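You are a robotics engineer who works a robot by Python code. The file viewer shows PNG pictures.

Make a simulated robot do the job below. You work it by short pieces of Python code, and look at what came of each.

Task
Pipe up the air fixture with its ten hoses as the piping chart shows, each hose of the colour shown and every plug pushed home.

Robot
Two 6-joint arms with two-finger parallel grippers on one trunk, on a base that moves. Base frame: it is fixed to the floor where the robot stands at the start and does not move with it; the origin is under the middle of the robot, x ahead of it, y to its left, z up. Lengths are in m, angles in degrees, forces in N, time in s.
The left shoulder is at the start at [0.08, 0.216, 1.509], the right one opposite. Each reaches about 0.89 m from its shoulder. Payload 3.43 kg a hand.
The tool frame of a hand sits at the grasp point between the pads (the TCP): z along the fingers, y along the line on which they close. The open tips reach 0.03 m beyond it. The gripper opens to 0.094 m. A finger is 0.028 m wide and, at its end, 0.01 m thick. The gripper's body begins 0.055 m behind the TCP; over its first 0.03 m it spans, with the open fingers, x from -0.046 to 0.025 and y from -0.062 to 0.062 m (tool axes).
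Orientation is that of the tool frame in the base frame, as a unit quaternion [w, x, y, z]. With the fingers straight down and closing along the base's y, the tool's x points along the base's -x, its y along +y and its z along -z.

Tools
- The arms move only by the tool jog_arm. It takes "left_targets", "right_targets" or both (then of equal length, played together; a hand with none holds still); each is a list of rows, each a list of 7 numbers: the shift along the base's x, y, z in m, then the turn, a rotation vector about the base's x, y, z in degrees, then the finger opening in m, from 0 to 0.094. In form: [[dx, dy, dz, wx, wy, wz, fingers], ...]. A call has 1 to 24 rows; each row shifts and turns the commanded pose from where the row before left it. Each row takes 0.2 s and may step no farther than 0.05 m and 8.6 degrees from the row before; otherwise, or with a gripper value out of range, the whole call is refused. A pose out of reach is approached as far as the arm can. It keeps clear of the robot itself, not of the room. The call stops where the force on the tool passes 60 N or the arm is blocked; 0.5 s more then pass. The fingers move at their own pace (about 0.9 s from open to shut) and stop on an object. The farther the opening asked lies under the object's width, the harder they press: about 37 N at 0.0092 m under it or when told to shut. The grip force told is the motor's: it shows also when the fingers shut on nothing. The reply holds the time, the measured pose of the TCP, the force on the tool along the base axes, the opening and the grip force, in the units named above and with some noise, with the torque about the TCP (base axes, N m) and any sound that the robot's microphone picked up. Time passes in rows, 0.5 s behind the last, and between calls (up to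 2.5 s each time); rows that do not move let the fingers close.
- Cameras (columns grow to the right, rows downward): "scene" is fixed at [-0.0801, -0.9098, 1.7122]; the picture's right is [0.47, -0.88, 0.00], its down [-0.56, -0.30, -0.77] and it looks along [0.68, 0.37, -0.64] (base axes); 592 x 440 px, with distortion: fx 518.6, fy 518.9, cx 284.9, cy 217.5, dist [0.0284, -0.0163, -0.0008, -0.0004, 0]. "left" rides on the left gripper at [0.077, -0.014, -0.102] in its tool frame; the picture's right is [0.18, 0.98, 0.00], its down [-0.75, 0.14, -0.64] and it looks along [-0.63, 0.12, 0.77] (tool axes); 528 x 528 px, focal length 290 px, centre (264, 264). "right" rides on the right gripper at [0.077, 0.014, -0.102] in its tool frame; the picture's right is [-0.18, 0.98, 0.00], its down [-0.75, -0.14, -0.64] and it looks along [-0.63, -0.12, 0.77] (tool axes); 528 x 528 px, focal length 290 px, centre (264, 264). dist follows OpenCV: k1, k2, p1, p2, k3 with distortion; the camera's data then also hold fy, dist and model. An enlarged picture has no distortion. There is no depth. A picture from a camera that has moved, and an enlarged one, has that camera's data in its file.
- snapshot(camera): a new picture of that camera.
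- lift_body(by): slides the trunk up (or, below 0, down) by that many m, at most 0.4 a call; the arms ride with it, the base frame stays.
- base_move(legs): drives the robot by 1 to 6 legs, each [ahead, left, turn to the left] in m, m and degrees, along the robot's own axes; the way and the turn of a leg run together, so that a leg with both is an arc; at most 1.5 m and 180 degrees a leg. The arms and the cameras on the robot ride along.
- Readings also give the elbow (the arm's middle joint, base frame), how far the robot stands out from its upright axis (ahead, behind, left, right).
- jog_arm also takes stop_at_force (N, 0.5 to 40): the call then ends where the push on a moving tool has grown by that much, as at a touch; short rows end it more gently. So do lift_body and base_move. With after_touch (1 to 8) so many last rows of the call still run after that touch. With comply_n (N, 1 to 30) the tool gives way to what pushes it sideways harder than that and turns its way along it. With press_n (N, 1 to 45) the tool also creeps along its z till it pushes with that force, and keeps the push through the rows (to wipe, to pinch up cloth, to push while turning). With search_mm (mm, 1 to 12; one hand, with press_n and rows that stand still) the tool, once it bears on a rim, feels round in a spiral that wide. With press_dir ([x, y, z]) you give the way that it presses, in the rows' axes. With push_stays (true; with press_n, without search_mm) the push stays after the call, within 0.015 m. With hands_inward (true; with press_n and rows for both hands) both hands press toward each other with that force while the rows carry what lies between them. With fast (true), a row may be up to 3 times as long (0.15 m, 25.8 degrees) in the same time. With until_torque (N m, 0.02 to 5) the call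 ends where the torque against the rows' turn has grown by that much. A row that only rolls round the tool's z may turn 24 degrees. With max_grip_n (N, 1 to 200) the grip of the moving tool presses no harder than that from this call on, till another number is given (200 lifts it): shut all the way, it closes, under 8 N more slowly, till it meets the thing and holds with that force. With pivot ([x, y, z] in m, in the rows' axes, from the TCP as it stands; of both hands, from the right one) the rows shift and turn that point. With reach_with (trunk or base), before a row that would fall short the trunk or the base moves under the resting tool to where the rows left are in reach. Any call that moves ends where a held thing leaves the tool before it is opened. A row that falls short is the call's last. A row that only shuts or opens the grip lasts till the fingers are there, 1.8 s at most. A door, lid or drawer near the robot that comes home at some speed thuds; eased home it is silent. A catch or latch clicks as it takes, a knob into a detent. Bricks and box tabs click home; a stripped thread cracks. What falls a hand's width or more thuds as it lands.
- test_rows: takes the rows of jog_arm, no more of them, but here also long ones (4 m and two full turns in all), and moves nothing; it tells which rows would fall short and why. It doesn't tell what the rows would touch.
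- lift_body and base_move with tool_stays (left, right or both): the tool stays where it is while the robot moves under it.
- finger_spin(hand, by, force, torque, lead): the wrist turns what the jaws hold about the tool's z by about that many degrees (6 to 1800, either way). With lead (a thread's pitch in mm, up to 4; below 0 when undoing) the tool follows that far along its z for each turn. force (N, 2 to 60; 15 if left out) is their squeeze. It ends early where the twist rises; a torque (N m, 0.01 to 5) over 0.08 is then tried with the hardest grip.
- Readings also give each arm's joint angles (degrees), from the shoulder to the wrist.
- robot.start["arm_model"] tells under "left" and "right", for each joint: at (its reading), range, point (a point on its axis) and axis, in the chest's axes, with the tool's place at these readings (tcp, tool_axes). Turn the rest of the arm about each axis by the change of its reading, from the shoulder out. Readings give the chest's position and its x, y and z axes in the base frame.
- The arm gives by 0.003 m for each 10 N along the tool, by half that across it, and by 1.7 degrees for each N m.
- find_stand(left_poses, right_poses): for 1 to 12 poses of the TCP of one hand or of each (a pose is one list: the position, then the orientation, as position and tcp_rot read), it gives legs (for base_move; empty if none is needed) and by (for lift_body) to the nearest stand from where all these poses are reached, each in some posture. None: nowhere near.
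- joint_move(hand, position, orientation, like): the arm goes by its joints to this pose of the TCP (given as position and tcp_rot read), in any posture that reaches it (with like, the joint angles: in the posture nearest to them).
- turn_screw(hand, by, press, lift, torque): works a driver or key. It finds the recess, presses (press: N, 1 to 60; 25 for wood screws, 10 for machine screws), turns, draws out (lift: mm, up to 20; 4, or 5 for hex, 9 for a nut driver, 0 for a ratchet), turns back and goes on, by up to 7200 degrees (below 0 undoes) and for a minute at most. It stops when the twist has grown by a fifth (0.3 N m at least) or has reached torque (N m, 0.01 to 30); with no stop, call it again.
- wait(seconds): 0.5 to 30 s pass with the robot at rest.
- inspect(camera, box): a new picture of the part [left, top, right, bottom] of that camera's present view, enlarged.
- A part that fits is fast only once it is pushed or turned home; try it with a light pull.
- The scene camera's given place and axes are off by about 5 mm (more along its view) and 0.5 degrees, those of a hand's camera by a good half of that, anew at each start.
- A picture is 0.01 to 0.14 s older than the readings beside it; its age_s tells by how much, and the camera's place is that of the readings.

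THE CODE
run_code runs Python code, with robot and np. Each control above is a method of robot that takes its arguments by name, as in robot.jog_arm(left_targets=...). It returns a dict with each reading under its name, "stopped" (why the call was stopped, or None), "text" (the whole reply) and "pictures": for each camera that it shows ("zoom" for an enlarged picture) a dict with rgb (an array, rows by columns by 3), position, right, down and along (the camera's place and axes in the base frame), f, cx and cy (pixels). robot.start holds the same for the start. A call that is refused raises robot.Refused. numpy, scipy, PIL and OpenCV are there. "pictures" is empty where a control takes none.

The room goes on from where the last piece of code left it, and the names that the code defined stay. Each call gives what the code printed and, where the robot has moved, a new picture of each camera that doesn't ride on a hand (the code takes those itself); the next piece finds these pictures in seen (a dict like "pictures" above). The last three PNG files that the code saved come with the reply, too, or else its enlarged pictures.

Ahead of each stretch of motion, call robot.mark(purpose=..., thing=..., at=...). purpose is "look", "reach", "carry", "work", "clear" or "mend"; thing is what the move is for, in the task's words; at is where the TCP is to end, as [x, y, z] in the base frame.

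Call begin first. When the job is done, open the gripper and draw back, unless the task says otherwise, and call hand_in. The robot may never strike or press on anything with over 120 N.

Request:
begin()

```text
The code runs in /workdir/runs/start0.
time_s: 0.0
left_position: [0.518, -0.0241, 1.0965]
left_tcp_rot: [0.0, 0.001, 1.0, 0.0]
left_contact_force: [-0.1, 0.4, -1.3]
left_wrist_torque: [0.05, -0.01, -0.04]
left_width: 0.094
left_grasp_force: 0.0
left_joint angles: [-28.8, 26.6, 0.0, 88.4, 0.0, -115.0, 28.7]
left_elbow: [0.2522, 0.1224, 1.1989]
right_position: [0.3601, -0.3804, 1.001]
right_tcp_rot: [0.0, 0.0, 1.0, 0.0]
right_contact_force: [0.5, -0.6, 0.3]
right_wrist_torque: [-0.01, -0.03, 0.0]
right_width: 0.0939
right_grasp_force: 0.0
right_joint angles: [30.4, -4.1, 0.0, 111.7, 0.0, -107.5, -30.4]
right_elbow: [0.0908, -0.2216, 1.1423]
trunk travel left (down, up): [-0.84, 0.0]
robot x, y, heading: [0.0037, -0.0004, -0.2]
stands out: [0.571, 0.332, 0.31, 0.442]
chest position: [-0.0002, 0.0, 1.5081]
chest axes: [[1.0, 0.0, -0.0002], [0.0, 1.0, 0.0001], [0.0002, -0.0001, 1.0]]
at 0 s; pictures: scene
```

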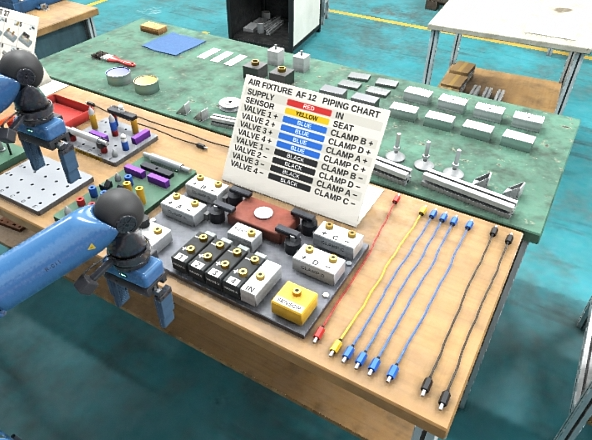

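```python
import numpy as np, cv2
from PIL import Image
print(robot.start.keys())
print(robot.start['arm_model'])
def save(p,name):
    Image.fromarray(p['rgb']).save(name)
r=robot.inspect(camera='scene',box=[220,65,400,225]); save(r['pictures']['zoom'],'a.png')
print({k:v for k,v in r['pictures']['zoom'].items() if k!='rgb'}, r['pictures']['zoom']['rgb'].shape)
r=robot.inspect(camera='scene',box=[130,160,380,345]); save(r['pictures']['zoom'],'b.png')
r=robot.inspect(camera='scene',box=[300,180,540,420]); save(r['pictures']['zoom'],'c.png')
```

```text
dict_keys(['stopped', 'text', 'time_s', 'left_position', 'left_tcp_rot', 'left_contact_force', 'left_wrist_torque', 'left_width', 'left_grasp_force', 'left_joint angles', 'left_elbow', 'right_position', 'right_tcp_rot', 'right_contact_force', 'right_wrist_torque', 'right_width', 'right_grasp_force', 'right_joint angles', 'right_elbow', 'trunk travel left (down, up)', 'robot x, y, heading', 'stands out', 'chest position', 'chest axes', 'pictures', 'arm_model'])
{'left': {'at': [-28.75, 26.63, 0.0, 88.39, 0.0, -115.02, 28.75], 'range': [[-107.0, 107.0], [-66.0, 124.0], [0.0, 0.0], [2.0, 147.0], [-164.0, 164.0], [-115.0, 115.0], [-172.0, 172.0]], 'point': [[0.0797, 0.2158, 0.1021], [0.0797, 0.2157, 0.0002], [0.1225, 0.1923, -0.097], [0.2512, 0.1217, -0.3071], [0.3457, 0.0698, -0.2977], [0.5172, -0.0243, -0.2063], [0.5172, -0.0243, -0.2763]], 'axis': [[-0.0002, 0.0001, 1.0], [-0.481, -0.8767, 0.0], [0.0, 0.0, 0.0], [-0.481, -0.8767, 0.0], [-0.7944, 0.4358, -0.4231], [-0.481, -0.8767, -0.0001], [-0.0002, 0.0, 1.0]], 'slides': [False, False, False, False, False, False, False], 'tcp': [0.5172, -0.0243, -0.4113], 'tool_axes': [[-1.0, 0.0, -0.0002], [0.0, 1.0, 0.0], [0.0002, 0.0, -1.0]]}, 'right': {'at': [30.44, -4.12, 0.0, 111.66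, 0.0, -107.54, -30.43], 'range': [[-107.0, 107.0], [-66.0, 124.0], [0.0, 0.0], [2.0, 147.0], [-164.0, 164.0], [-115.0, 115.0], [-172.0, 172.0]], 'point': [[0.0797, -0.2155, 0.1021], [0.0797, -0.2155, 0.0002], [0.073, -0.2116, -0.1082], [0.0892, -0.2211, -0.3639], [0.1823, -0.2758, -0.3686], [0.3598, -0.3801, -0.3034], [0.3599, -0.3801, -0.3734]], 'axis': [[0.0002, -0.0001, -1.0], [-0.5066, -0.8622, 0.0], [0.0, 0.0, 0.0], [-0.5066, -0.8622, 0.0], [0.822, -0.483, 0.3017], [-0.5066, -0.8622, 0.0], [0.0002, -0.0002, -1.0]], 'slides': [False, False, False, False, False, False, False], 'tcp': [0.3599, -0.3801, -0.5084], 'tool_axes': [[-1.0, 0.0001, -0.0002], [0.0001, 1.0, -0.0002], [0.0002, -0.0002, -1.0]]}}
{'position': array([-0.0801, -0.9098,  1.7122]), 'right': array([ 0.4738, -0.8806,  0.    ]), 'down': array([-0.561 , -0.3019, -0.7708]), 'along': array([ 0.6788,  0.3652, -0.6371]), 'f': 1444.1, 'cx': 226.1, 'cy': 423.1, 'age_s': 0.038} (444, 592, 3)
at 0 s; pictures: a.png, b.png, c.png
```

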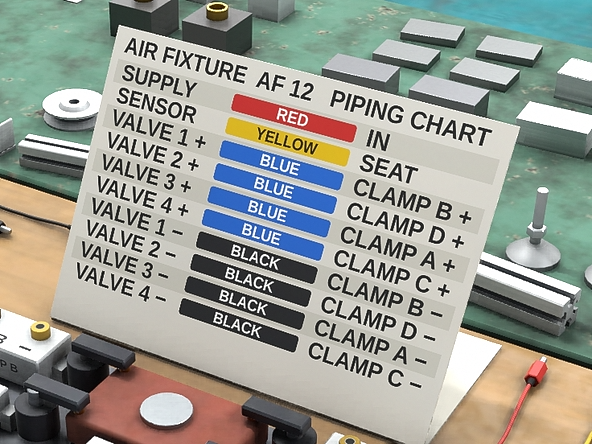

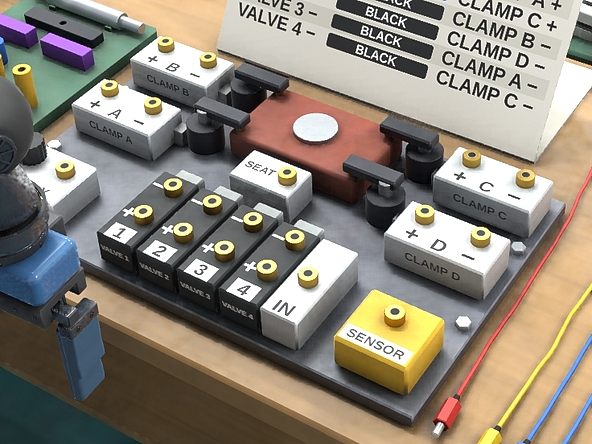

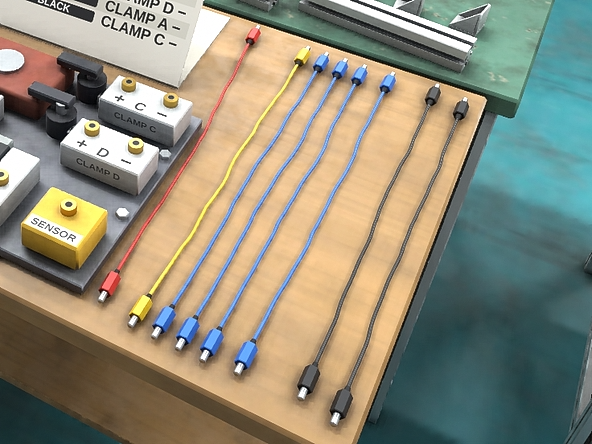

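```python
r=robot.inspect(camera='scene',box=[0,70,240,250]); save(r['pictures']['zoom'],'a.png')
r=robot.snapshot(camera='left'); save(r['pictures']['left'],'b.png'); pl0=r['pictures']['left']
print({k:v for k,v in pl0.items() if k!='rgb'})
r=robot.snapshot(camera='right'); save(r['pictures']['right'],'c.png'); pr0=r['pictures']['right']
print({k:v for k,v in pr0.items() if k!='rgb'})
print({k:v for k,v in robot.start['pictures']['scene'].items() if k!='rgb'})
```

```text
{'position': array([ 0.4408, -0.0395,  1.198 ]), 'right': array([-1.848e-01,  9.828e-01, -7.000e-04]), 'down': array([0.753 , 0.142 , 0.6425]), 'along': array([ 0.6315,  0.1182, -0.7663]), 'f': 289.8, 'cx': 264.0, 'cy': 264.0, 'age_s': 0.027}
{'position': array([ 0.2838, -0.3654,  1.1024]), 'right': array([1.849e-01, 9.828e-01, 2.000e-04]), 'down': array([ 0.7537, -0.1419,  0.6418]), 'along': array([ 0.6307, -0.1186, -0.7669]), 'f': 289.8, 'cx': 264.0, 'cy': 264.0, 'age_s': 0.043}
{'position': array([-0.0801, -0.9098,  1.7122]), 'right': array([ 0.4738, -0.8806,  0.    ]), 'down': array([-0.561 , -0.3019, -0.7708]), 'along': array([ 0.6788,  0.3652, -0.6371]), 'f': 518.6, 'cx': 284.9, 'cy': 217.5, 'fy': 518.9, 'dist': array([ 0.0284, -0.0163, -0.0008, -0.0004,  0.    ]), 'model': 'radial', 'age_s': 0.038}
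at 0 s; pictures: a.png, b.png, c.png
```

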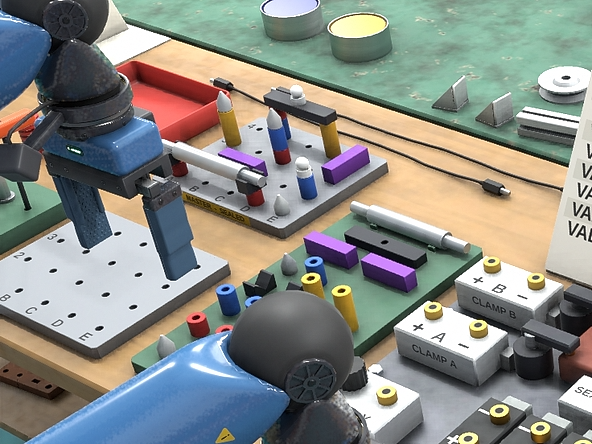

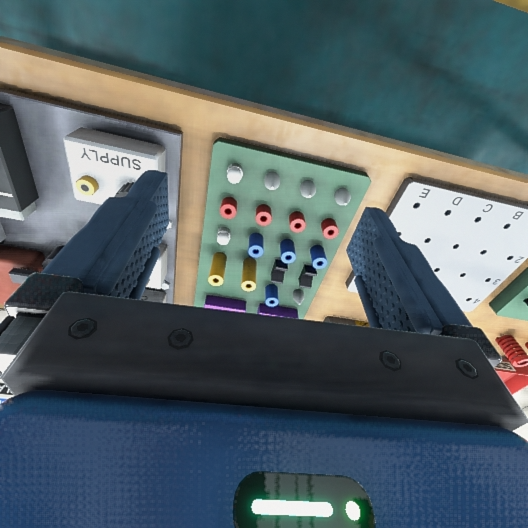

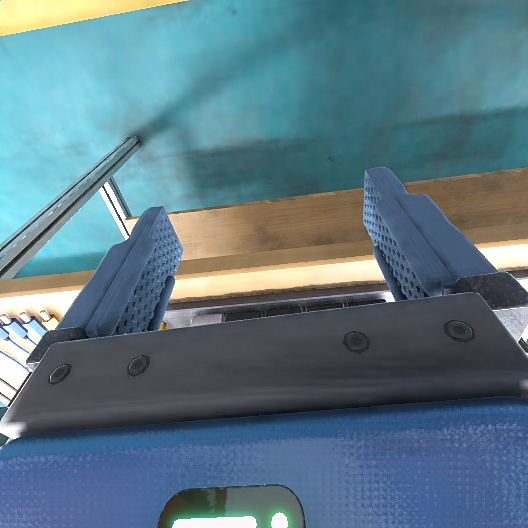

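```python
def zoom(cam,box,name=None):
    r=robot.inspect(camera=cam,box=[int(b) for b in box]); p=r['pictures']['zoom']
    if name: save(p,name)
    return p
def ray(p,u,v):
    if 'dist' in p:
        K=np.array([[p['f'],0,p['cx']],[0,p.get('fy',p['f']),p['cy']],[0,0,1.]])
        x,y=cv2.undistortPoints(np.array([[[u,v]]],float),K,np.array(p['dist']))[0,0]
    else:
        x=(u-p['cx'])/p['f']; y=(v-p['cy'])/p['f']
    d=np.array(p['along'])+x*np.array(p['right'])+y*np.array(p['down'])
    return np.array(p['position'],float),d/np.linalg.norm(d)
def onz(p,u,v,z):
    o,d=ray(p,u,v); return o+d*(z-o[2])/d[2]
def proj(p,X):
    q=np.array(X,float)-p['position']; x=q@p['right']/(q@p['along']); y=q@p['down']/(q@p['along'])
    if 'dist' in p:
        k1,k2,p1,p2,k3=p['dist']; r2=x*x+y*y; c=1+k1*r2+k2*r2*r2+k3*r2**3
        x,y=x*c+2*p1*x*y+p2*(r2+2*x*x), y*c+p1*(r2+2*y*y)+2*p2*x*y
    return np.array([p['cx']+p['f']*x,p['cy']+p.get('fy',p['f'])*y])
def tri(rays):
    A=np.zeros((3,3));b=np.zeros(3)
    for o,d in rays:
        M=np.eye(3)-np.outer(d,d);A+=M;b+=M@o
    X=np.linalg.solve(A,b)
    return X,[np.linalg.norm((np.eye(3)-np.outer(d,d))@(X-o)) for o,d in rays]
z1=zoom('scene',[70,85,250,175],'a.png')
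z2=zoom('scene',[115,170,235,270],'b.png')
z3=zoom('left',[0,100,200,300],'c.png')
```

```text
at 0 s; pictures: a.png, b.png, c.png
```

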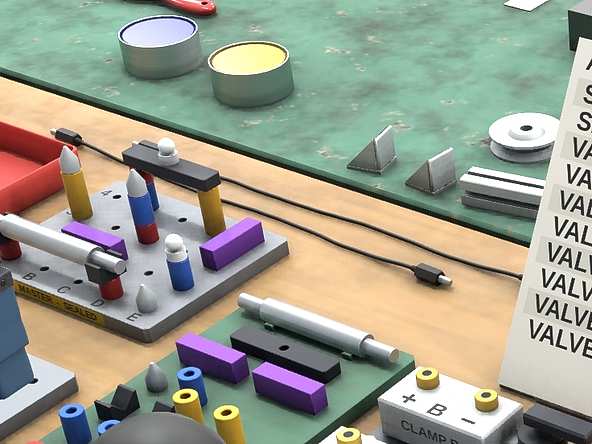

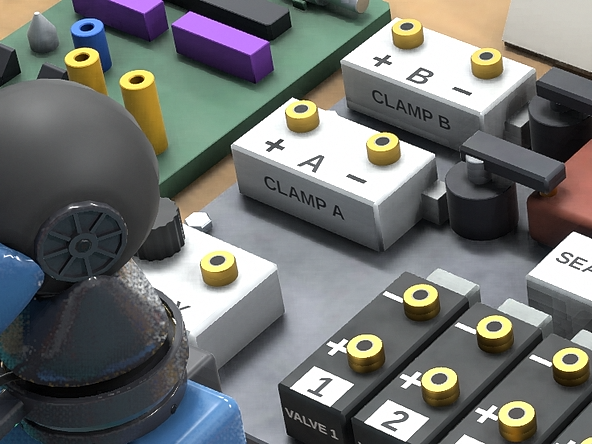

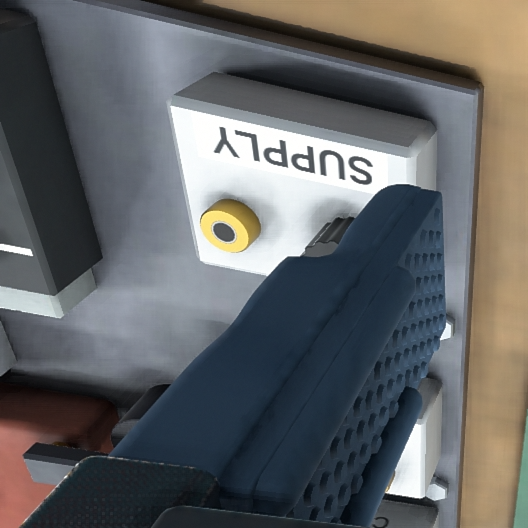

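```python
print(tri([ray(z2,218.5,262),ray(z3,225,230.5)]))
ps=robot.start['pictures']['scene']
z4=zoom('left',[170,110,400,340],'a.png')
z5=zoom('scene',[40,140,200,260],'b.png')
z6=zoom('right',[0,270,130,400],'c.png')
```

```text
(array([ 0.6047076 , -0.20074971,  0.90635905]), [np.float64(0.005517053137011365), np.float64(0.005517053137011374)])
at 0 s; pictures: a.png, b.png, c.png
```

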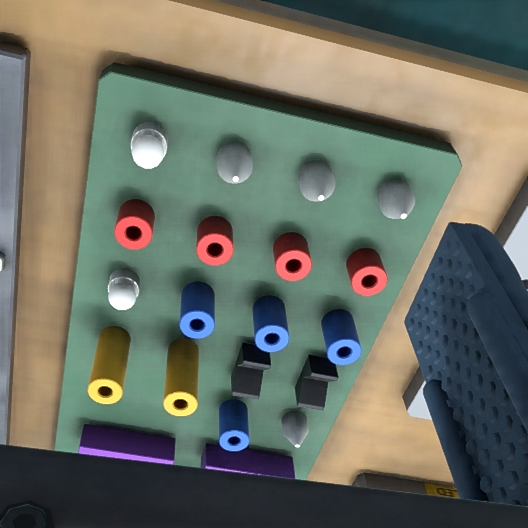

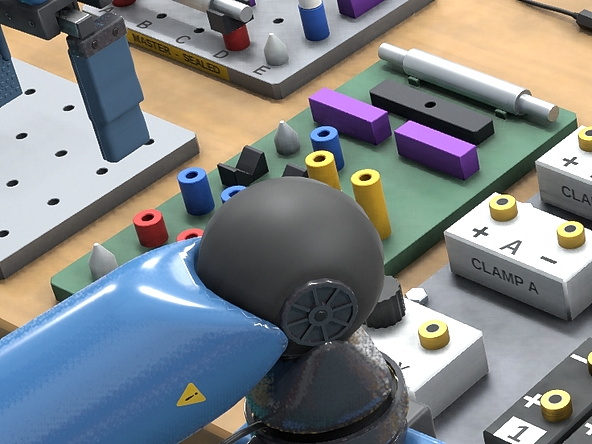

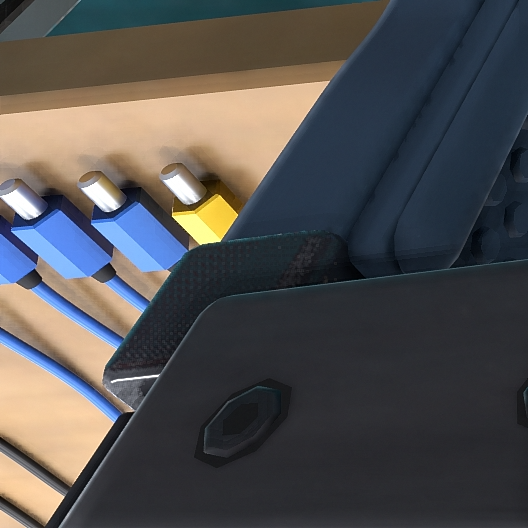

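```python
z7=zoom('scene',[305,315,405,390],'a.png')
z8=zoom('scene',[385,185,485,260],'b.png')
z9=zoom('scene',[400,355,480,415],'c.png')
```

```text
at 0 s; pictures: a.png, b.png, c.png
```

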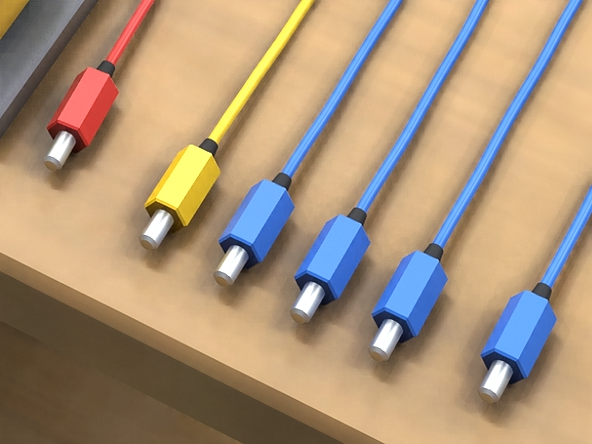

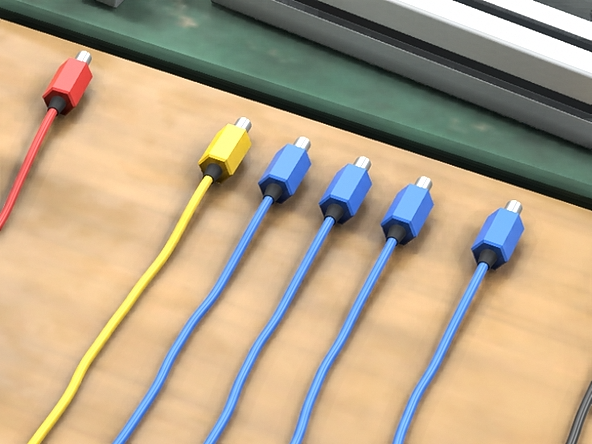

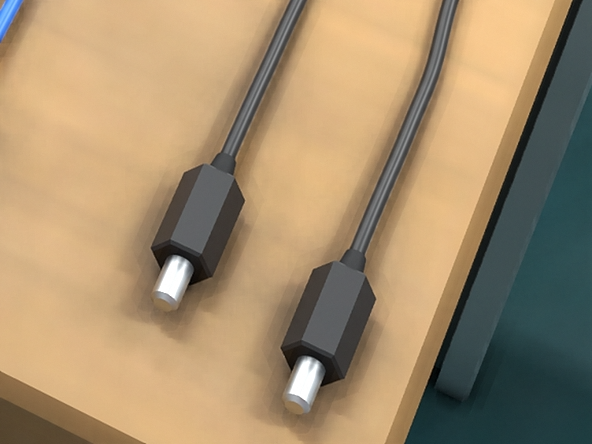

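```python
z10=zoom('scene',[170,215,290,305],'a.png')
z11=zoom('scene',[265,215,385,305],'b.png')
z12=zoom('scene',[455,205,555,280],'c.png')
```

```text
at 0 s; pictures: a.png, b.png, c.png
```

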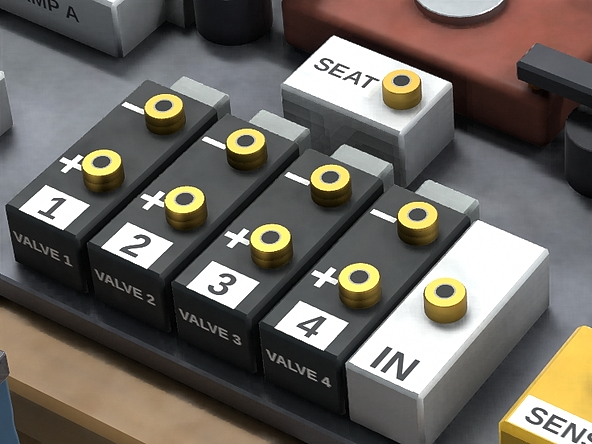

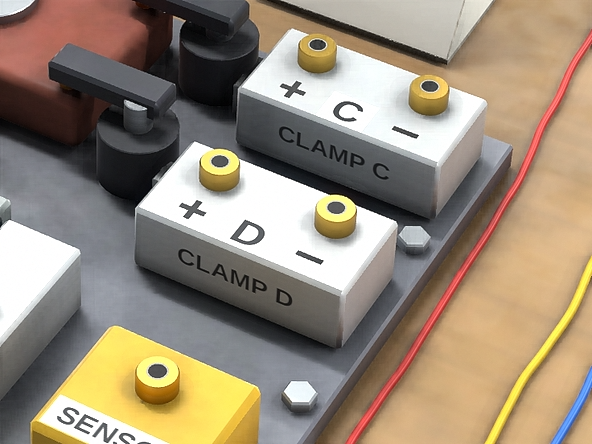

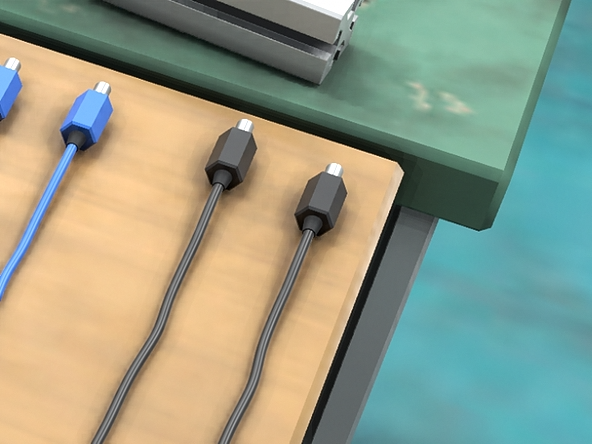

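```python
pairs=[(z7,(149,242),z6,(173,173)),(z7,(224,279),z6,(92,181)),(z7,(300,315),z6,(11,189)),
(z2,(218.5,262),z3,(225,230.5)),
(z5,(367,177),z4,(105,391)),(z5,(320,158),z4,(180,403)),(z5,(325,133),z4,(234,440)),(z5,(192,175),z4,(343,351)),(z5,(148,217),z4,(369,281)),(z5,(97,244),z4,(404,215)),(z5,(283,122),z4,(297,445))]
for a,ua,b,ub in pairs:
    X,e=tri([ray(a,*ua),ray(b,*ub)]); print(X.round(4),np.round(e,4))
```

```text
[ 0.5073 -0.6966  0.8552] [0.0055 0.0055]
[ 0.5058 -0.7243  0.8552] [0.0056 0.0056]
[ 0.5043 -0.7517  0.8557] [0.0054 0.0054]
[ 0.6047 -0.2007  0.9064] [0.0055 0.0055]
[ 0.7117 -0.0541  0.9087] [0.006 0.006]
[ 0.7134 -0.0094  0.9088] [0.0059 0.0059]
[0.761  0.0335 0.8876] [0.0063 0.0063]
[0.6768 0.085  0.8834] [0.0054 0.0054]
[0.6343 0.0899 0.8702] [0.0046 0.0046]
[0.5899 0.0937 0.873 ] [0.0033 0.0033]
[0.7636 0.0786 0.8816] [0.0067 0.0067]
at 0 s; pictures: none, as the robot has not moved
```

```python
from scipy.optimize import least_squares
from scipy.spatial.transform import Rotation as Rot
def corr(p,c):
    q=dict(p); R=Rot.from_rotvec(c[3:6]).as_matrix()
    q['position']=np.array(p['position'])+c[:3]
    for k in('right','down','along'): q[k]=R@np.array(p[k])
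    return q
def res(x):
    cs,cl,cr=x[:6],x[6:12],x[12:18]; out=[]
    for a,ua,b,ub in pairs[:8]:
        o1,d1=ray(corr(a,cs),*ua); o2,d2=ray(corr(b,cr if b is z6 else cl),*ub)
        n=np.cross(d1,d2); n/=np.linalg.norm(n); out.append((o1-o2)@n/0.0007)
    out+=list(cs[:3]/0.005)+list(cs[3:]/np.radians(.5))
    for c in (cl,cr): out+=list(c[:3]/0.003)+list(c[3:]/np.radians(.3))
    return out
s=least_squares(res,np.zeros(18)); print(s.x.round(4),np.round(s.fun[:8],2)); CS=s.x[:6]
for a,ua,b,ub in pairs:
    X,e=tri([ray(corr(a,CS),*ua),ray(corr(b,s.x[12:] if b is z6 else s.x[6:12]),*ub)]); print(X.round(4),np.round(e,4))
PP={'SUPPLY':(z2,218.5,262),'A+':(z2,302,109.5),'A-':(z2,383,142),'B+':(z2,408,27.5),'B-':(z2,486.5,57),
'1+':(z10,102,162),'1-':(z10,164,106),'2+':(z10,184.5,199),'2-':(z10,245.5,141),'3+':(z10,270.5,237.5),'3-':(z10,330,177.5),'4+':(z10,359.5,277),'4-':(z10,418,215),'IN':(z10,445,295),'SEAT':(z10,401,82),
'C+':(z11,317,45),'C-':(z11,428.5,87),'D+':(z11,219,161),'D-':(z11,336,207.5),'SENSOR':(z11,157,372)}
for k,(p,u,v) in PP.items(): print(k,onz(corr(p,CS),u,v,0.905).round(4))
```

```text
[ 0.0017  0.0002  0.0016  0.0015 -0.0076  0.0008 -0.0003 -0.     -0.0003
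  0.0009  0.0005 -0.0015 -0.0003 -0.0001 -0.0002 -0.      0.0004 -0.0001] [ 0.05  0.27 -0.29  0.17  0.1  -0.22  0.13 -0.15]
[ 0.5108 -0.6953  0.8585] [0. 0.]
[ 0.5094 -0.723   0.8585] [0.0001 0.0001]
[ 0.5078 -0.7503  0.8591] [0.0001 0.0001]
[ 0.6062 -0.1993  0.9128] [0.0001 0.0001]
[ 0.7125 -0.0541  0.9155] [0. 0.]
[ 0.7138 -0.0099  0.916 ] [0.0001 0.0001]
[0.7616 0.0328 0.8948] [0. 0.]
[0.6741 0.0807 0.8951] [0.0001 0.0001]
[0.6304 0.0836 0.8847] [0.0002 0.0002]
[0.5859 0.0858 0.8896] [0.0008 0.0008]
[0.7638 0.0773 0.8893] [0.0004 0.0004]
SUPPLY [ 0.6127 -0.1925  0.905 ]
A+ [ 0.745 -0.147  0.905]
A- [ 0.7421 -0.2073  0.905 ]
B+ [ 0.8439 -0.1522  0.905 ]
B- [ 0.8409 -0.2122  0.905 ]
1+ [ 0.5962 -0.3018  0.905 ]
1- [ 0.6426 -0.3042  0.905 ]
2+ [ 0.5939 -0.3501  0.905 ]
2- [ 0.6403 -0.3524  0.905 ]
3+ [ 0.5915 -0.3987  0.905 ]
3- [ 0.6379 -0.401   0.905 ]
4+ [ 0.5894 -0.4473  0.905 ]
4- [ 0.6358 -0.4497  0.905 ]
IN [ 0.5978 -0.4863  0.905 ]
SEAT [ 0.7117 -0.3947  0.905 ]
C+ [ 0.826  -0.5466  0.905 ]
C- [ 0.8229 -0.6072  0.905 ]
D+ [ 0.7271 -0.5416  0.905 ]
D- [ 0.7244 -0.6026  0.905 ]
SENSOR [ 0.595  -0.5772  0.905 ]
at 0 s; pictures: none, as the robot has not moved
```

```python
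def ortho(ps_list,z,x0,x1,y0,y1,s):
    xs=np.arange(x1,x0,-s); ys=np.arange(y1,y0,-s)
    X,Y=np.meshgrid(xs,ys,indexing='ij'); P=np.stack([X,Y,np.full_like(X,z)],-1)
    out=np.zeros(X.shape+(3,),np.uint8)
    for p in ps_list:
        q=P-p['position']; a=q@p['along']; x=q@p['right']/a; y=q@p['down']/a
        if 'dist' in p:
            k1,k2,p1,p2,k3=p['dist']; r2=x*x+y*y; c=1+k1*r2+k2*r2*r2
            x,y=x*c+2*p1*x*y+p2*(r2+2*x*x), y*c+p1*(r2+2*y*y)+2*p2*x*y
        u=(p['cx']+p['f']*x).astype(np.float32); v=(p['cy']+p.get('fy',p['f'])*y).astype(np.float32)
        im=cv2.remap(p['rgb'],u,v,cv2.INTER_LINEAR)
        m=(u>=0)&(v>=0)&(u<=p['rgb'].shape[1]-1)&(v<=p['rgb'].shape[0]-1)&(a>0)
        out[m]=im[m]
    for g in np.arange(np.ceil(x0*10)/10,x1,0.1):
        r=int((x1-g)/s); cv2.line(out,(0,r),(12,r),(255,0,255),1); cv2.putText(out,'%.1f'%g,(14,r+4),0,0.4,(255,0,255),1)
    for g in np.arange(np.ceil(y0*10)/10,y1,0.1):
        c=int((y1-g)/s); cv2.line(out,(c,0),(c,12),(255,0,255),1); cv2.putText(out,'%.1f'%g,(c-12,24),0,0.4,(255,0,255),1)
    return out
tiles=[]
for x in range(0,592,148):
    for y in range(60,440,111):
        tiles.append(zoom('scene',[x,min(y,440-111),x+148,min(y,440-111)+111]))
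tiles0=tiles
im=ortho([corr(ps,CS)]+[corr(t,CS) for t in tiles],0.857,0.42,1.15,-1.0,0.6,0.0012)
Image.fromarray(im).save('a.png')
for n,(p,a,b) in {'red':(z7,(54,163),(107,65)),'yel':(z7,(149,242),(210,143)),'b1':(z7,(224,279),(284,177)),'b2':(z7,(300,315),(359,212)),'b3':(z7,(380,353),(436,247)),'b4':(z7,(490,394),(544,287)),'k1':(z9,(165,302),(226,158)),'k2':(z9,(297,406),(355,254))}.items():
    A=onz(corr(p,CS),*a,0.859);B=onz(corr(p,CS),*b,0.859); print(n,A.round(4),B.round(4),np.linalg.norm(A-B).round(4))
```

```text
red [ 0.5243 -0.6538  0.859 ] [ 0.571  -0.6518  0.859 ] 0.0467
yel [ 0.5105 -0.6955  0.859 ] [ 0.5572 -0.697   0.859 ] 0.0468
b1 [ 0.509  -0.7231  0.859 ] [ 0.5561 -0.7247  0.859 ] 0.0472
b2 [ 0.508  -0.7503  0.859 ] [ 0.5549 -0.7523  0.859 ] 0.0469
b3 [ 0.507  -0.7783  0.859 ] [ 0.5539 -0.7799  0.859 ] 0.047
b4 [ 0.5094 -0.8145  0.859 ] [ 0.556  -0.8165  0.859 ] 0.0466
k1 [ 0.5116 -0.8797  0.859 ] [ 0.5592 -0.8813  0.859 ] 0.0476
k2 [ 0.4994 -0.916   0.859 ] [ 0.5474 -0.9176  0.859 ] 0.048
at 0 s; pictures: a.png
```

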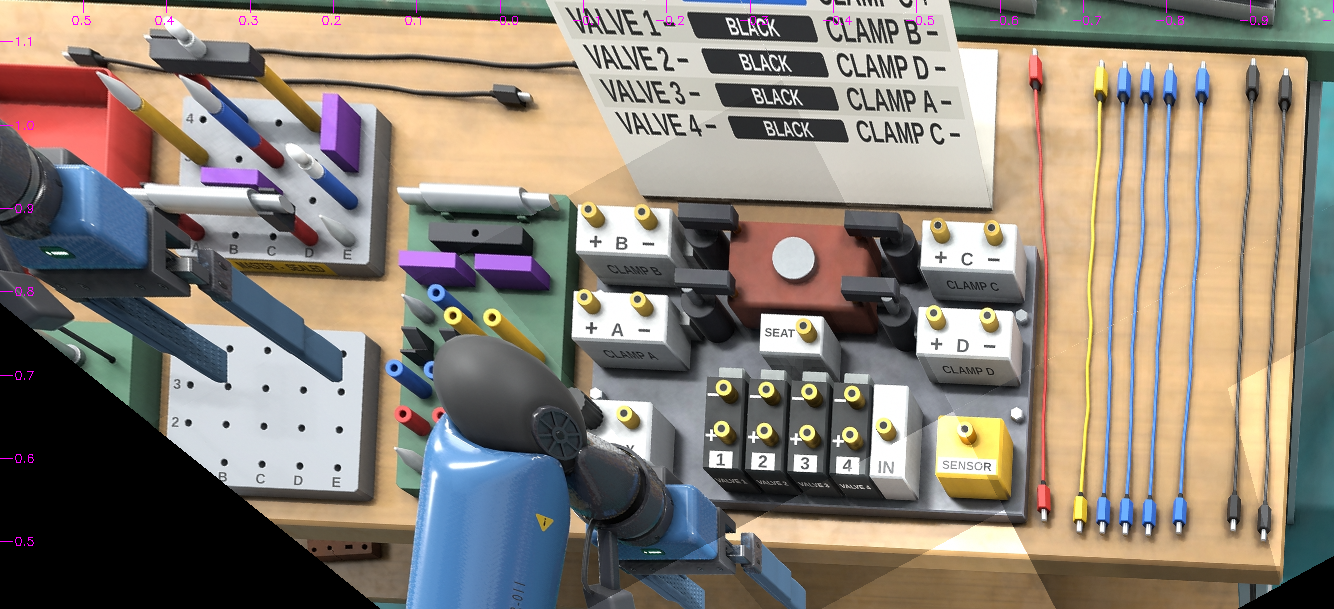

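```python
print('leg foot',onz(pr0,137,140,0))
for z in (0.15,0.2,0.25,0.3): print(z,onz(pr0,128,218,z).round(3),onz(pr0,250,200,z).round(3),onz(pr0,520,163,z).round(3))
print('table edge',onz(pr0,250,270,0.85),onz(pr0,500,247,0.85))
def toolR(tip,a):
    "tool axes for a plug whose tip points along `tip` (horizontal), tool z at angle a from it, camera on top"
    t=np.array(tip,float);t/=np.linalg.norm(t);dn=np.array([0,0,-1.]);a=np.radians(a)
    z=np.cos(a)*t+np.sin(a)*dn; x=np.sin(a)*t-np.cos(a)*dn
    return np.stack([x,np.cross(z,x),z],1)
def q_of(R):
    q=Rot.from_matrix(R).as_quat(); return [float(q[3]),float(q[0]),float(q[1]),float(q[2])]
def R_of(q): return Rot.from_quat([q[1],q[2],q[3],q[0]]).as_matrix()
for nm,kw in {'far plug':dict(right_poses=[[1.045,-0.78,0.882]+q_of(toolR([1,0,0],40))]),
 'near plug':dict(left_poses=[[0.55,-0.78,0.882]+q_of(toolR([-1,0,0],40))]),
 'left black R':dict(right_poses=[[1.035,0.0,0.882]+q_of(toolR([0,-1,0],40))]),
 'left black L':dict(left_poses=[[1.08,0.49,0.882]+q_of(toolR([0,1,0],40))]),
 'far x1.2':dict(right_poses=[[1.2,-0.78,0.95]+q_of(toolR([1,0,0],40))]),
 'far x1.3':dict(right_poses=[[1.3,-0.4,0.95]+q_of(toolR([1,0,0],40))])}.items():
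    try: r=robot.find_stand(**kw); print(nm,r['text'] if r else r)
    except Exception as e: print(nm,e)
g1=zoom('scene',[60,170,200,340],'a.png')
g2=zoom('scene',[0,40,110,200],'b.png')
g3=zoom('right',[60,60,300,300],'c.png')
```

```text
leg foot [ 0.52423679 -0.88249759  0.        ]
0.15 [ 0.749 -0.976  0.15 ] [ 0.761 -0.507  0.15 ] [0.795 0.403 0.15 ]
0.2 [ 0.724 -0.944  0.2  ] [ 0.736 -0.499  0.2  ] [0.768 0.363 0.2  ]
0.25 [ 0.7   -0.912  0.25 ] [ 0.711 -0.492  0.25 ] [0.741 0.322 0.25 ]
0.3 [ 0.676 -0.88   0.3  ] [ 0.686 -0.484  0.3  ] [0.714 0.282 0.3  ]
table edge [ 0.49726612 -0.42200621  0.85      ] [ 0.51507491 -0.14886942  0.85      ]
far plug legs: [[0.375, -0.3, 0.0]]
by: -0.3
near plug legs: [[0.3, -0.525, 0.0], [0.0, 0.0, -60.0]]
by: -0.1
left black R legs: [[0.375, 0.225, 0.0], [0.0, 0.0, 30.0]]
by: -0.3
left black L legs: [[0.375, 0.15, 0.0], [0.0, 0.0, -30.0]]
by: -0.4
far x1.2 legs: [[0.375, -0.45, 0.0]]
by: -0.4
far x1.3 legs: None
by: None
at 0 s; pictures: scene, a.png, b.png, c.png
```

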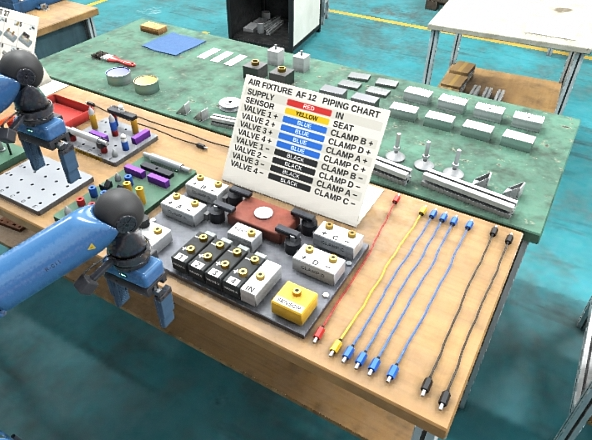

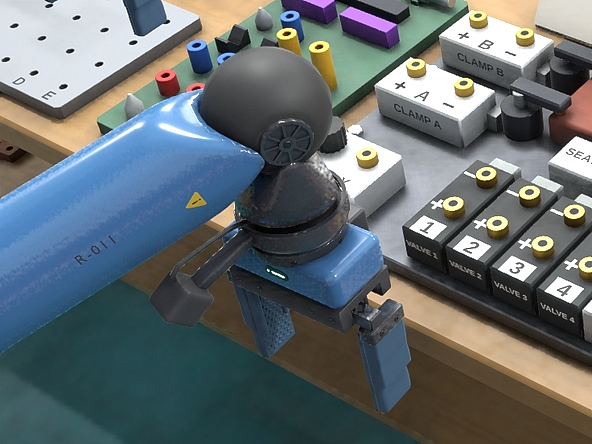

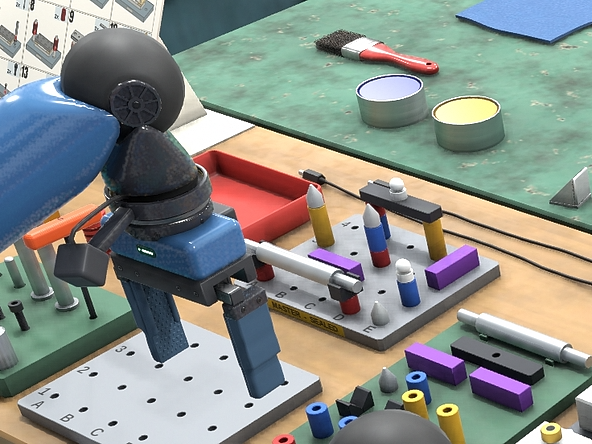

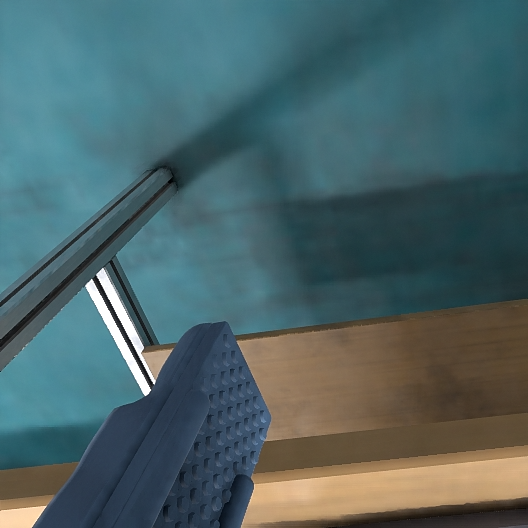

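```python
AM=robot.start['arm_model']
def rotm(ax,deg): return Rot.from_rotvec(np.array(ax,float)*np.radians(deg)).as_matrix()
def fk_chest(h,q):
    m=AM[h]; R=np.eye(3); t=np.zeros(3); pts=[]
    for i in range(7):
        p=np.array(m['point'][i]); pts.append(R@p+t)
        if i==2: continue
        ax=np.array(m['axis'][i]); Ri=rotm(ax/np.linalg.norm(ax),q[i]-m['at'][i])
        t=R@(p-Ri@p)+t; R=R@Ri
    return R@np.array(m['tcp'])+t, R@np.array(m['tool_axes']).T, pts
for h in('left','right'):
    p,R,pts=fk_chest(h,[0]*7); print(h,p.round(4),R.round(3),np.round(pts,4))
    p,R,pts=fk_chest(h,[0,0,0,90,0,0,0]); print(h,p.round(4),R.round(3),np.round(pts,4))
    for j in (0,1,4,5,6):
        q=[0,0,0,90,0,0,0]; q[j]+=10; p2,R2,_=fk_chest(h,q); print(j,np.degrees(Rot.from_matrix(R2@R.T).as_rotvec()).round(1))
```

```text
left [ 0.0798  0.2156 -0.8848] [[-1.  0.  0.]
 [ 0.  1. -0.]
 [-0. -0. -1.]] [[ 7.970e-02  2.158e-01  1.021e-01]
 [ 7.970e-02  2.157e-01  2.000e-04]
 [ 7.980e-02  2.158e-01 -1.086e-01]
 [ 1.168e-01  2.157e-01 -3.622e-01]
 [ 7.970e-02  2.157e-01 -4.638e-01]
 [ 7.980e-02  2.157e-01 -6.798e-01]
 [ 7.980e-02  2.156e-01 -7.498e-01]]
left [ 0.6394  0.2157 -0.3992] [[ 0.  0.  1.]
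 [-0.  1. -0.]
 [-1. -0.  0.]] [[ 7.970e-02  2.158e-01  1.021e-01]
 [ 7.970e-02  2.157e-01  2.000e-04]
 [ 7.980e-02  2.158e-01 -1.086e-01]
 [ 1.168e-01  2.157e-01 -3.622e-01]
 [ 2.185e-01  2.157e-01 -3.992e-01]
 [ 4.344e-01  2.157e-01 -3.992e-01]
 [ 5.044e-01  2.157e-01 -3.992e-01]]
0 [-0.  0. 10.]
1 [ -0. -10.   0.]
4 [-10.  -0.  -0.]
5 [ -0. -10.   0.]
6 [-10.   0.  -0.]
right [ 0.08   -0.2156 -0.8847] [[-1. -0.  0.]
 [-0.  1. -0.]
 [-0. -0. -1.]] [[ 7.970e-02 -2.155e-01  1.021e-01]
 [ 7.970e-02 -2.155e-01  2.000e-04]
 [ 7.980e-02 -2.156e-01 -1.085e-01]
 [ 1.168e-01 -2.156e-01 -3.622e-01]
 [ 7.980e-02 -2.156e-01 -4.637e-01]
 [ 7.990e-02 -2.156e-01 -6.797e-01]
 [ 8.000e-02 -2.156e-01 -7.497e-01]]
right [ 0.6393 -0.2155 -0.399 ] [[ 0.  0.  1.]
 [-0.  1. -0.]
 [-1. -0.  0.]] [[ 7.970e-02 -2.155e-01  1.021e-01]
 [ 7.970e-02 -2.155e-01  2.000e-04]
 [ 7.980e-02 -2.156e-01 -1.085e-01]
 [ 1.168e-01 -2.156e-01 -3.622e-01]
 [ 2.184e-01 -2.156e-01 -3.992e-01]
 [ 4.343e-01 -2.156e-01 -3.991e-01]
 [ 5.043e-01 -2.155e-01 -3.990e-01]]
0 [  0.  -0. -10.]
1 [  0. -10.   0.]
4 [10.  0.  0.]
5 [  0. -10.   0.]
6 [10. -0.  0.]
at 0 s; pictures: none, as the robot has not moved
```

```python
def Rz(d): c,s=np.cos(np.radians(d)),np.sin(np.radians(d)); return np.array([[c,-s,0],[s,c,0],[0,0,1.]])
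def Ry(d): c,s=np.cos(np.radians(d)),np.sin(np.radians(d)); return np.array([[c,0,s],[0,1,0],[-s,0,c]])
def Rx(d): c,s=np.cos(np.radians(d)),np.sin(np.radians(d)); return np.array([[1,0,0],[0,c,-s],[0,s,c]])
R0=np.diag([-1.,1,-1]); LU=np.hypot(.0371,.3624); LF=np.hypot(.037,.3176)
AU=np.degrees(np.arctan2(.0371,.3624)); AF=np.degrees(np.arctan2(-.037,.3176))
RNG=np.array(AM['left']['range'])
def wrap(a): return (a+180)%360-180
def ik(h,p,R,st):
    "st=(x,y,heading,chest z). returns list of (q,margin,elbow,wrist)"
    s=1 if h=='left' else -1; B=Rz(st[2]); o=np.array([st[0],st[1],st[3]])
    pc=B.T@(np.array(p)-o); Rc=B.T@R; S=np.array([.0797,.2156*s,0]); w=pc-0.205*Rc[:,2]-S
    d=np.linalg.norm(w); out=[]
    if d>LU+LF-1e-4: return out
    for flip in (0,1):
        az=np.degrees(np.arctan2(w[1],w[0])); r=np.hypot(w[0],w[1])
        if flip: az=wrap(az+180); r=-r
        g=np.degrees(np.arctan2(r,-w[2]))
        c=(d*d-LU*LU-LF*LF)/(2*LU*LF); e=np.degrees(np.arccos(np.clip(c,-1,1)))
        b=np.degrees(np.arctan2(LF*np.sin(np.radians(e)),LU+LF*np.cos(np.radians(e))))
        q2=g-b-AU; q4=e+AU-AF
        M=(Rz(az)@Ry(-q2-q4)).T@Rc@R0
        for sg in (1,-1):
            be=sg*np.degrees(np.arccos(np.clip(M[2,2],-1,1)))
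            al=np.degrees(np.arctan2(sg*M[1,2],sg*M[0,2])); ga=np.degrees(np.arctan2(sg*M[2,1],-sg*M[2,0]))
            q=np.array([s*az,q2,0,q4,s*al,-be,s*ga])
            mg=np.minimum(q-RNG[:,0],RNG[:,1]-q); mg[2]=99; mg[3]=min(mg[3],e-12)
            el=o+B@(S+Rz(az)@Ry(-q2)@np.array([.0371,0,-.3624]))
            out.append((q,mg.min(),el,o+B@(S+w)))
    return sorted(out,key=lambda t:-t[1])
st0=(0,0,0,1.5081)
for h in('left','right'):
    print(ik(h,robot.start[h+'_position'],R_of(robot.start[h+'_tcp_rot']),st0)[0])
def insR(lean,a):
    "tool axes with the plug tip down; lean = azimuth from plug to wrist; camera underneath"
    l=np.array([np.cos(np.radians(lean)),np.sin(np.radians(lean)),0]);a=np.radians(a);dn=np.array([0,0,-1.])
    z=np.cos(a)*dn-np.sin(a)*l; x=np.sin(a)*dn+np.cos(a)*l
    return np.stack([x,np.cross(z,x),z],1)
def best(h,p,R,st):
    s=ik(h,p,R,st); return s[0][1] if s else -99
A=42
for nm,h,p,R in [('near L','left',[0.55,-0.76,0.882],toolR([-1,0,0],A)),('far R','right',[1.04,-0.78,0.882],toolR([1,0,0],A)),('far R dragged','right',[0.84,-0.78,0.882],toolR([1,0,0],A)),('valve L 150','left',[0.6,-0.39,0.945],insR(150,A)),('clampC R -110','right',[0.82,-0.6,0.945],insR(-110,A)),('clampB L 110','left',[0.84,-0.15,0.945],insR(110,A)),('valve R -150','right',[0.58,-0.32,0.945],insR(-150,A))]:
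  for cz in (1.5,1.35):
    print(nm,cz)
    for x in (0.35,0.25,0.15,0.05):
        print('  ',x,[int(best(h,p,R,(x,y,0,cz))) for y in np.arange(-0.2,-1.11,-0.1)])
```

```text
(array([ -28.67361818,   26.70589854,    0.        ,   88.25213862,
          0.        , -114.95803716,   28.55902666]), np.float64(0.04196284303444031), array([0.25167178, 0.1215511 , 1.20103212]), array([ 0.518 , -0.0241,  1.3015]))
(array([  30.44410857,   -4.02579391,    0.        ,  111.85326067,
         -0.        , -107.82746676,  -30.44410857]), np.float64(7.1725332443081555), array([ 0.08967129, -0.22146045,  1.14398958]), array([ 0.3601, -0.3804,  1.206 ]))
near L 1.5
   0.35 [-99, -99, -99, -99, 12, 7, 0, -6, -7, -3]
   0.25 [-99, -99, -99, -99, -99, 10, 0, -5, -6, -3]
   0.15 [-99, -99, -99, -99, -99, -99, -99, 2, 5, -99]
   0.05 [-99, -99, -99, -99, -99, -99, -99, -99, -99, -99]
near L 1.35
   0.35 [-99, -99, -99, 5, -6, -15, -24, -32, -34, -28]
   0.25 [-99, -99, -99, -99, -6, -17, -26, -33, -34, -30]
   0.15 [-99, -99, -99, -99, -99, -12, -22, -28, -29, -25]
   0.05 [-99, -99, -99, -99, -99, -99, -99, -13, -15, -10]
far R 1.5
   0.35 [-99, -99, -99, 13, 5, 3, -99, -99, -99, -99]
   0.25 [-99, -99, -99, -99, -99, -99, -99, -99, -99, -99]
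   0.15 [-99, -99, -99, -99, -99, -99, -99, -99, -99, -99]
   0.05 [-99, -99, -99, -99, -99, -99, -99, -99, -99, -99]
far R 1.35
   0.35 [9, 32, 17, 2, -2, 13, 28, 20, -99, -99]
   0.25 [-99, -99, 11, 2, -2, 15, -99, -99, -99, -99]
   0.15 [-99, -99, -99, -99, -99, -99, -99, -99, -99, -99]
   0.05 [-99, -99, -99, -99, -99, -99, -99, -99, -99, -99]
far R dragged 1.5
   0.35 [20, 43, 47, 20, 8, 41, 47, 29, -99, -99]
   0.25 [-99, 21, 37, 13, 4, 33, 27, -99, -99, -99]
   0.15 [-99, -99, -99, 13, 5, 3, -99, -99, -99, -99]
   0.05 [-99, -99, -99, -99, -99, -99, -99, -99, -99, -99]
far R dragged 1.35
   0.35 [43, 40, 28, 8, 1, 23, 37, 44, 43, 0]
   0.25 [42, 34, 20, 4, -1, 16, 30, 43, 22, -99]
   0.15 [9, 32, 17, 2, -2, 13, 28, 20, -99, -99]
   0.05 [-99, -99, 11, 2, -2, 15, -99, -99, -99, -99]
valve L 150 1.5
   0.35 [25, 29, 31, 20, 23, 20, 13, 11, 14, -99]
   0.25 [41, 46, 36, 32, 33, 35, 25, 21, 23, -99]
   0.15 [51, 56, 46, 42, 43, 42, 34, 31, 16, -99]
   0.05 [33, 50, 60, 57, 56, 48, 43, 26, -99, -99]
valve L 150 1.35
   0.35 [25, 15, 4, -1, 0, 0, -6, -8, -5, 1]
   0.25 [34, 21, 10, 5, 6, 13, 5, 1, 3, 10]
   0.15 [40, 31, 22, 17, 18, 21, 14, 11, 13, 14]
   0.05 [47, 43, 37, 33, 32, 26, 22, 21, 24, -99]
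clampC R -110 1.5
   0.35 [15, 18, 26, 37, 47, 56, 44, 21, -99, -99]
   0.25 [5, 28, 33, 40, 43, 35, 15, -99, -99, -99]
   0.15 [-99, -99, -99, 5, -2, -99, -99, -99, -99, -99]
   0.05 [-99, -99, -99, -99, -99, -99, -99, -99, -99, -99]
clampC R -110 1.35
   0.35 [-5, 0, 7, 16, 25, 33, 40, 48, 25, -99]
   0.25 [5, 7, 13, 20, 27, 35, 44, 29, -99, -99]
   0.15 [5, 19, 22, 27, 34, 34, 15, -99, -99, -99]
   0.05 [-99, -99, -99, -99, -99, -99, -99, -99, -99, -99]
clampB L 110 1.5
   0.35 [42, 32, 23, 18, 18, -99, -99, -99, -99, -99]
   0.25 [40, 38, 31, 12, -99, -99, -99, -99, -99, -99]
   0.15 [-99, -99, -99, -99, -99, -99, -99, -99, -99, -99]
   0.05 [-99, -99, -99, -99, -99, -99, -99, -99, -99, -99]
clampB L 110 1.35
   0.35 [21, 12, 4, -1, -3, 0, -99, -99, -99, -99]
   0.25 [24, 17, 11, 8, 8, -99, -99, -99, -99, -99]
   0.15 [33, 27, 23, 10, -99, -99, -99, -99, -99, -99]
   0.05 [-99, -99, -99, -99, -99, -99, -99, -99, -99, -99]
valve R -150 1.5
   0.35 [17, 30, 24, 22, 21, 15, -99, -99, -99, -99]
   0.25 [30, 34, 43, 38, 34, 5, -99, -99, -99, -99]
   0.15 [39, 43, 52, 52, 33, -99, -99, -99, -99, -99]
   0.05 [53, 57, 55, 39, 7, -99, -99, -99, -99, -99]
valve R -150 1.35
   0.35 [-2, 3, 13, 22, 21, 20, 4, -99, -99, -99]
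   0.25 [3, 8, 18, 32, 34, 31, -99, -99, -99, -99]
   0.15 [14, 18, 28, 39, 42, 34, -99, -99, -99, -99]
   0.05 [29, 33, 42, 45, 46, 9, -99, -99, -99, -99]
at 0 s; pictures: none, as the robot has not moved
```

```python
import time
def probe(x,y,th,rad=0.645):
    B=Rz(th); out={}
    for h,s in(('left',1),('right',-1)):
        S=np.array([x,y,1.408])+B@np.array([.0797,.2156*s,0]); L=[]
        for az in (-20,45,100):
            d=Rz(th+s*az)@Ry(12)@np.array([1.,0,0])
            R=Rz(th+s*az)@Ry(-60)@R0
            L.append(list(S+rad*d+0.205*R[:,2])+q_of(R))
        out[h+'_poses']=[[float(v) for v in l] for l in L]
    r=robot.find_stand(**out); return r.get('legs'),r.get('by')
t=time.time()
for x,y in [(0.375,-0.45),(0.375,-0.525),(0.375,-0.6),(0.45,-0.375),(0.3,-0.6),(0.3,-0.675),(0.225,-0.675),(0.225,-0.75),(0.15,-0.825)]:
    print(x,y,probe(x,y,0),round(time.time()-t,1))
```

```text
0.375 -0.45 ([[0.375, -0.45, 0.0]], -0.2) 0.3
0.375 -0.525 ([[0.375, -0.525, 0.0]], -0.2) 0.6
0.375 -0.6 (None, None) 0.8
0.45 -0.375 (None, None) 1.1
0.3 -0.6 ([[0.3, -0.6, 0.0]], -0.2) 1.3
0.3 -0.675 (None, None) 1.6
0.225 -0.675 ([[0.225, -0.675, 0.0]], -0.2) 1.8
0.225 -0.75 (None, None) 2.1
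0.15 -0.825 ([[0.15, -0.825, 0.0]], -0.2) 2.3
at 0 s; pictures: scene
```

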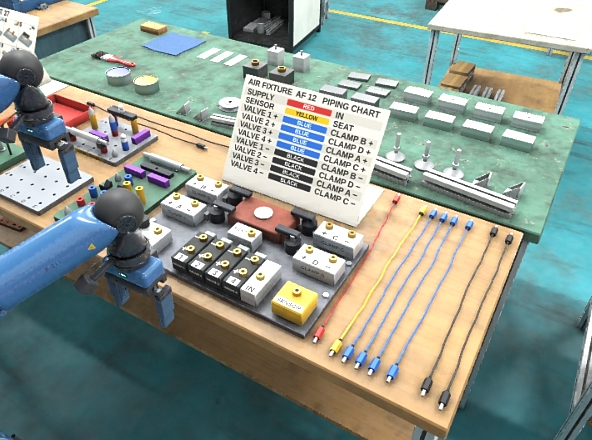

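```python
for th in (0,-30,30,-60):
    print('heading',th)
    for x in (0.45,0.375,0.3,0.225,0.15):
        row=''
        for y in np.arange(0.3,-0.91,-0.075):
            l,b=probe(x,y,th)
            ok=bool(l) and abs(l[0][0]-x)<0.01 and abs(l[0][1]-y)<0.01
            row+=('O' if ok else ('?' if l else '.'))
        print('  ',x,row)
print('y=',np.arange(0.3,-0.91,-0.075).round(3))
```

```text
heading 0
   0.45 .................
   0.375 OOOOOOOOOOOO.....
   0.3 OOOOOOOOOOOOO....
   0.225 OOOOOOOOOOOOOO...
   0.15 OOOOOOOOOOOOOOOOO
heading -30
   0.45 .................
   0.375 OOO..............
   0.3 OOOOOOOOOOOOO....
   0.225 OOOOOOOOOOOOOO...
   0.15 OOOOOOOOOOOOOOOOO
heading 30
   0.45 .................
   0.375 OO...............
   0.3 OOOOOOOOOOOOO....
   0.225 OOOOOOOOOOOOOO...
   0.15 OOOOOOOOOOOOOOOOO
heading -60
   0.45 .................
   0.375 .................
   0.3 OOOOOOOOOOOOO....
   0.225 OOOOOOOOOOOOOO...
   0.15 OOOOOOOOOOOOOOOOO
y= [ 0.3    0.225  0.15   0.075 -0.    -0.075 -0.15  -0.225 -0.3   -0.375
 -0.45  -0.525 -0.6   -0.675 -0.75  -0.825 -0.9  ]
at 0 s; pictures: scene
```

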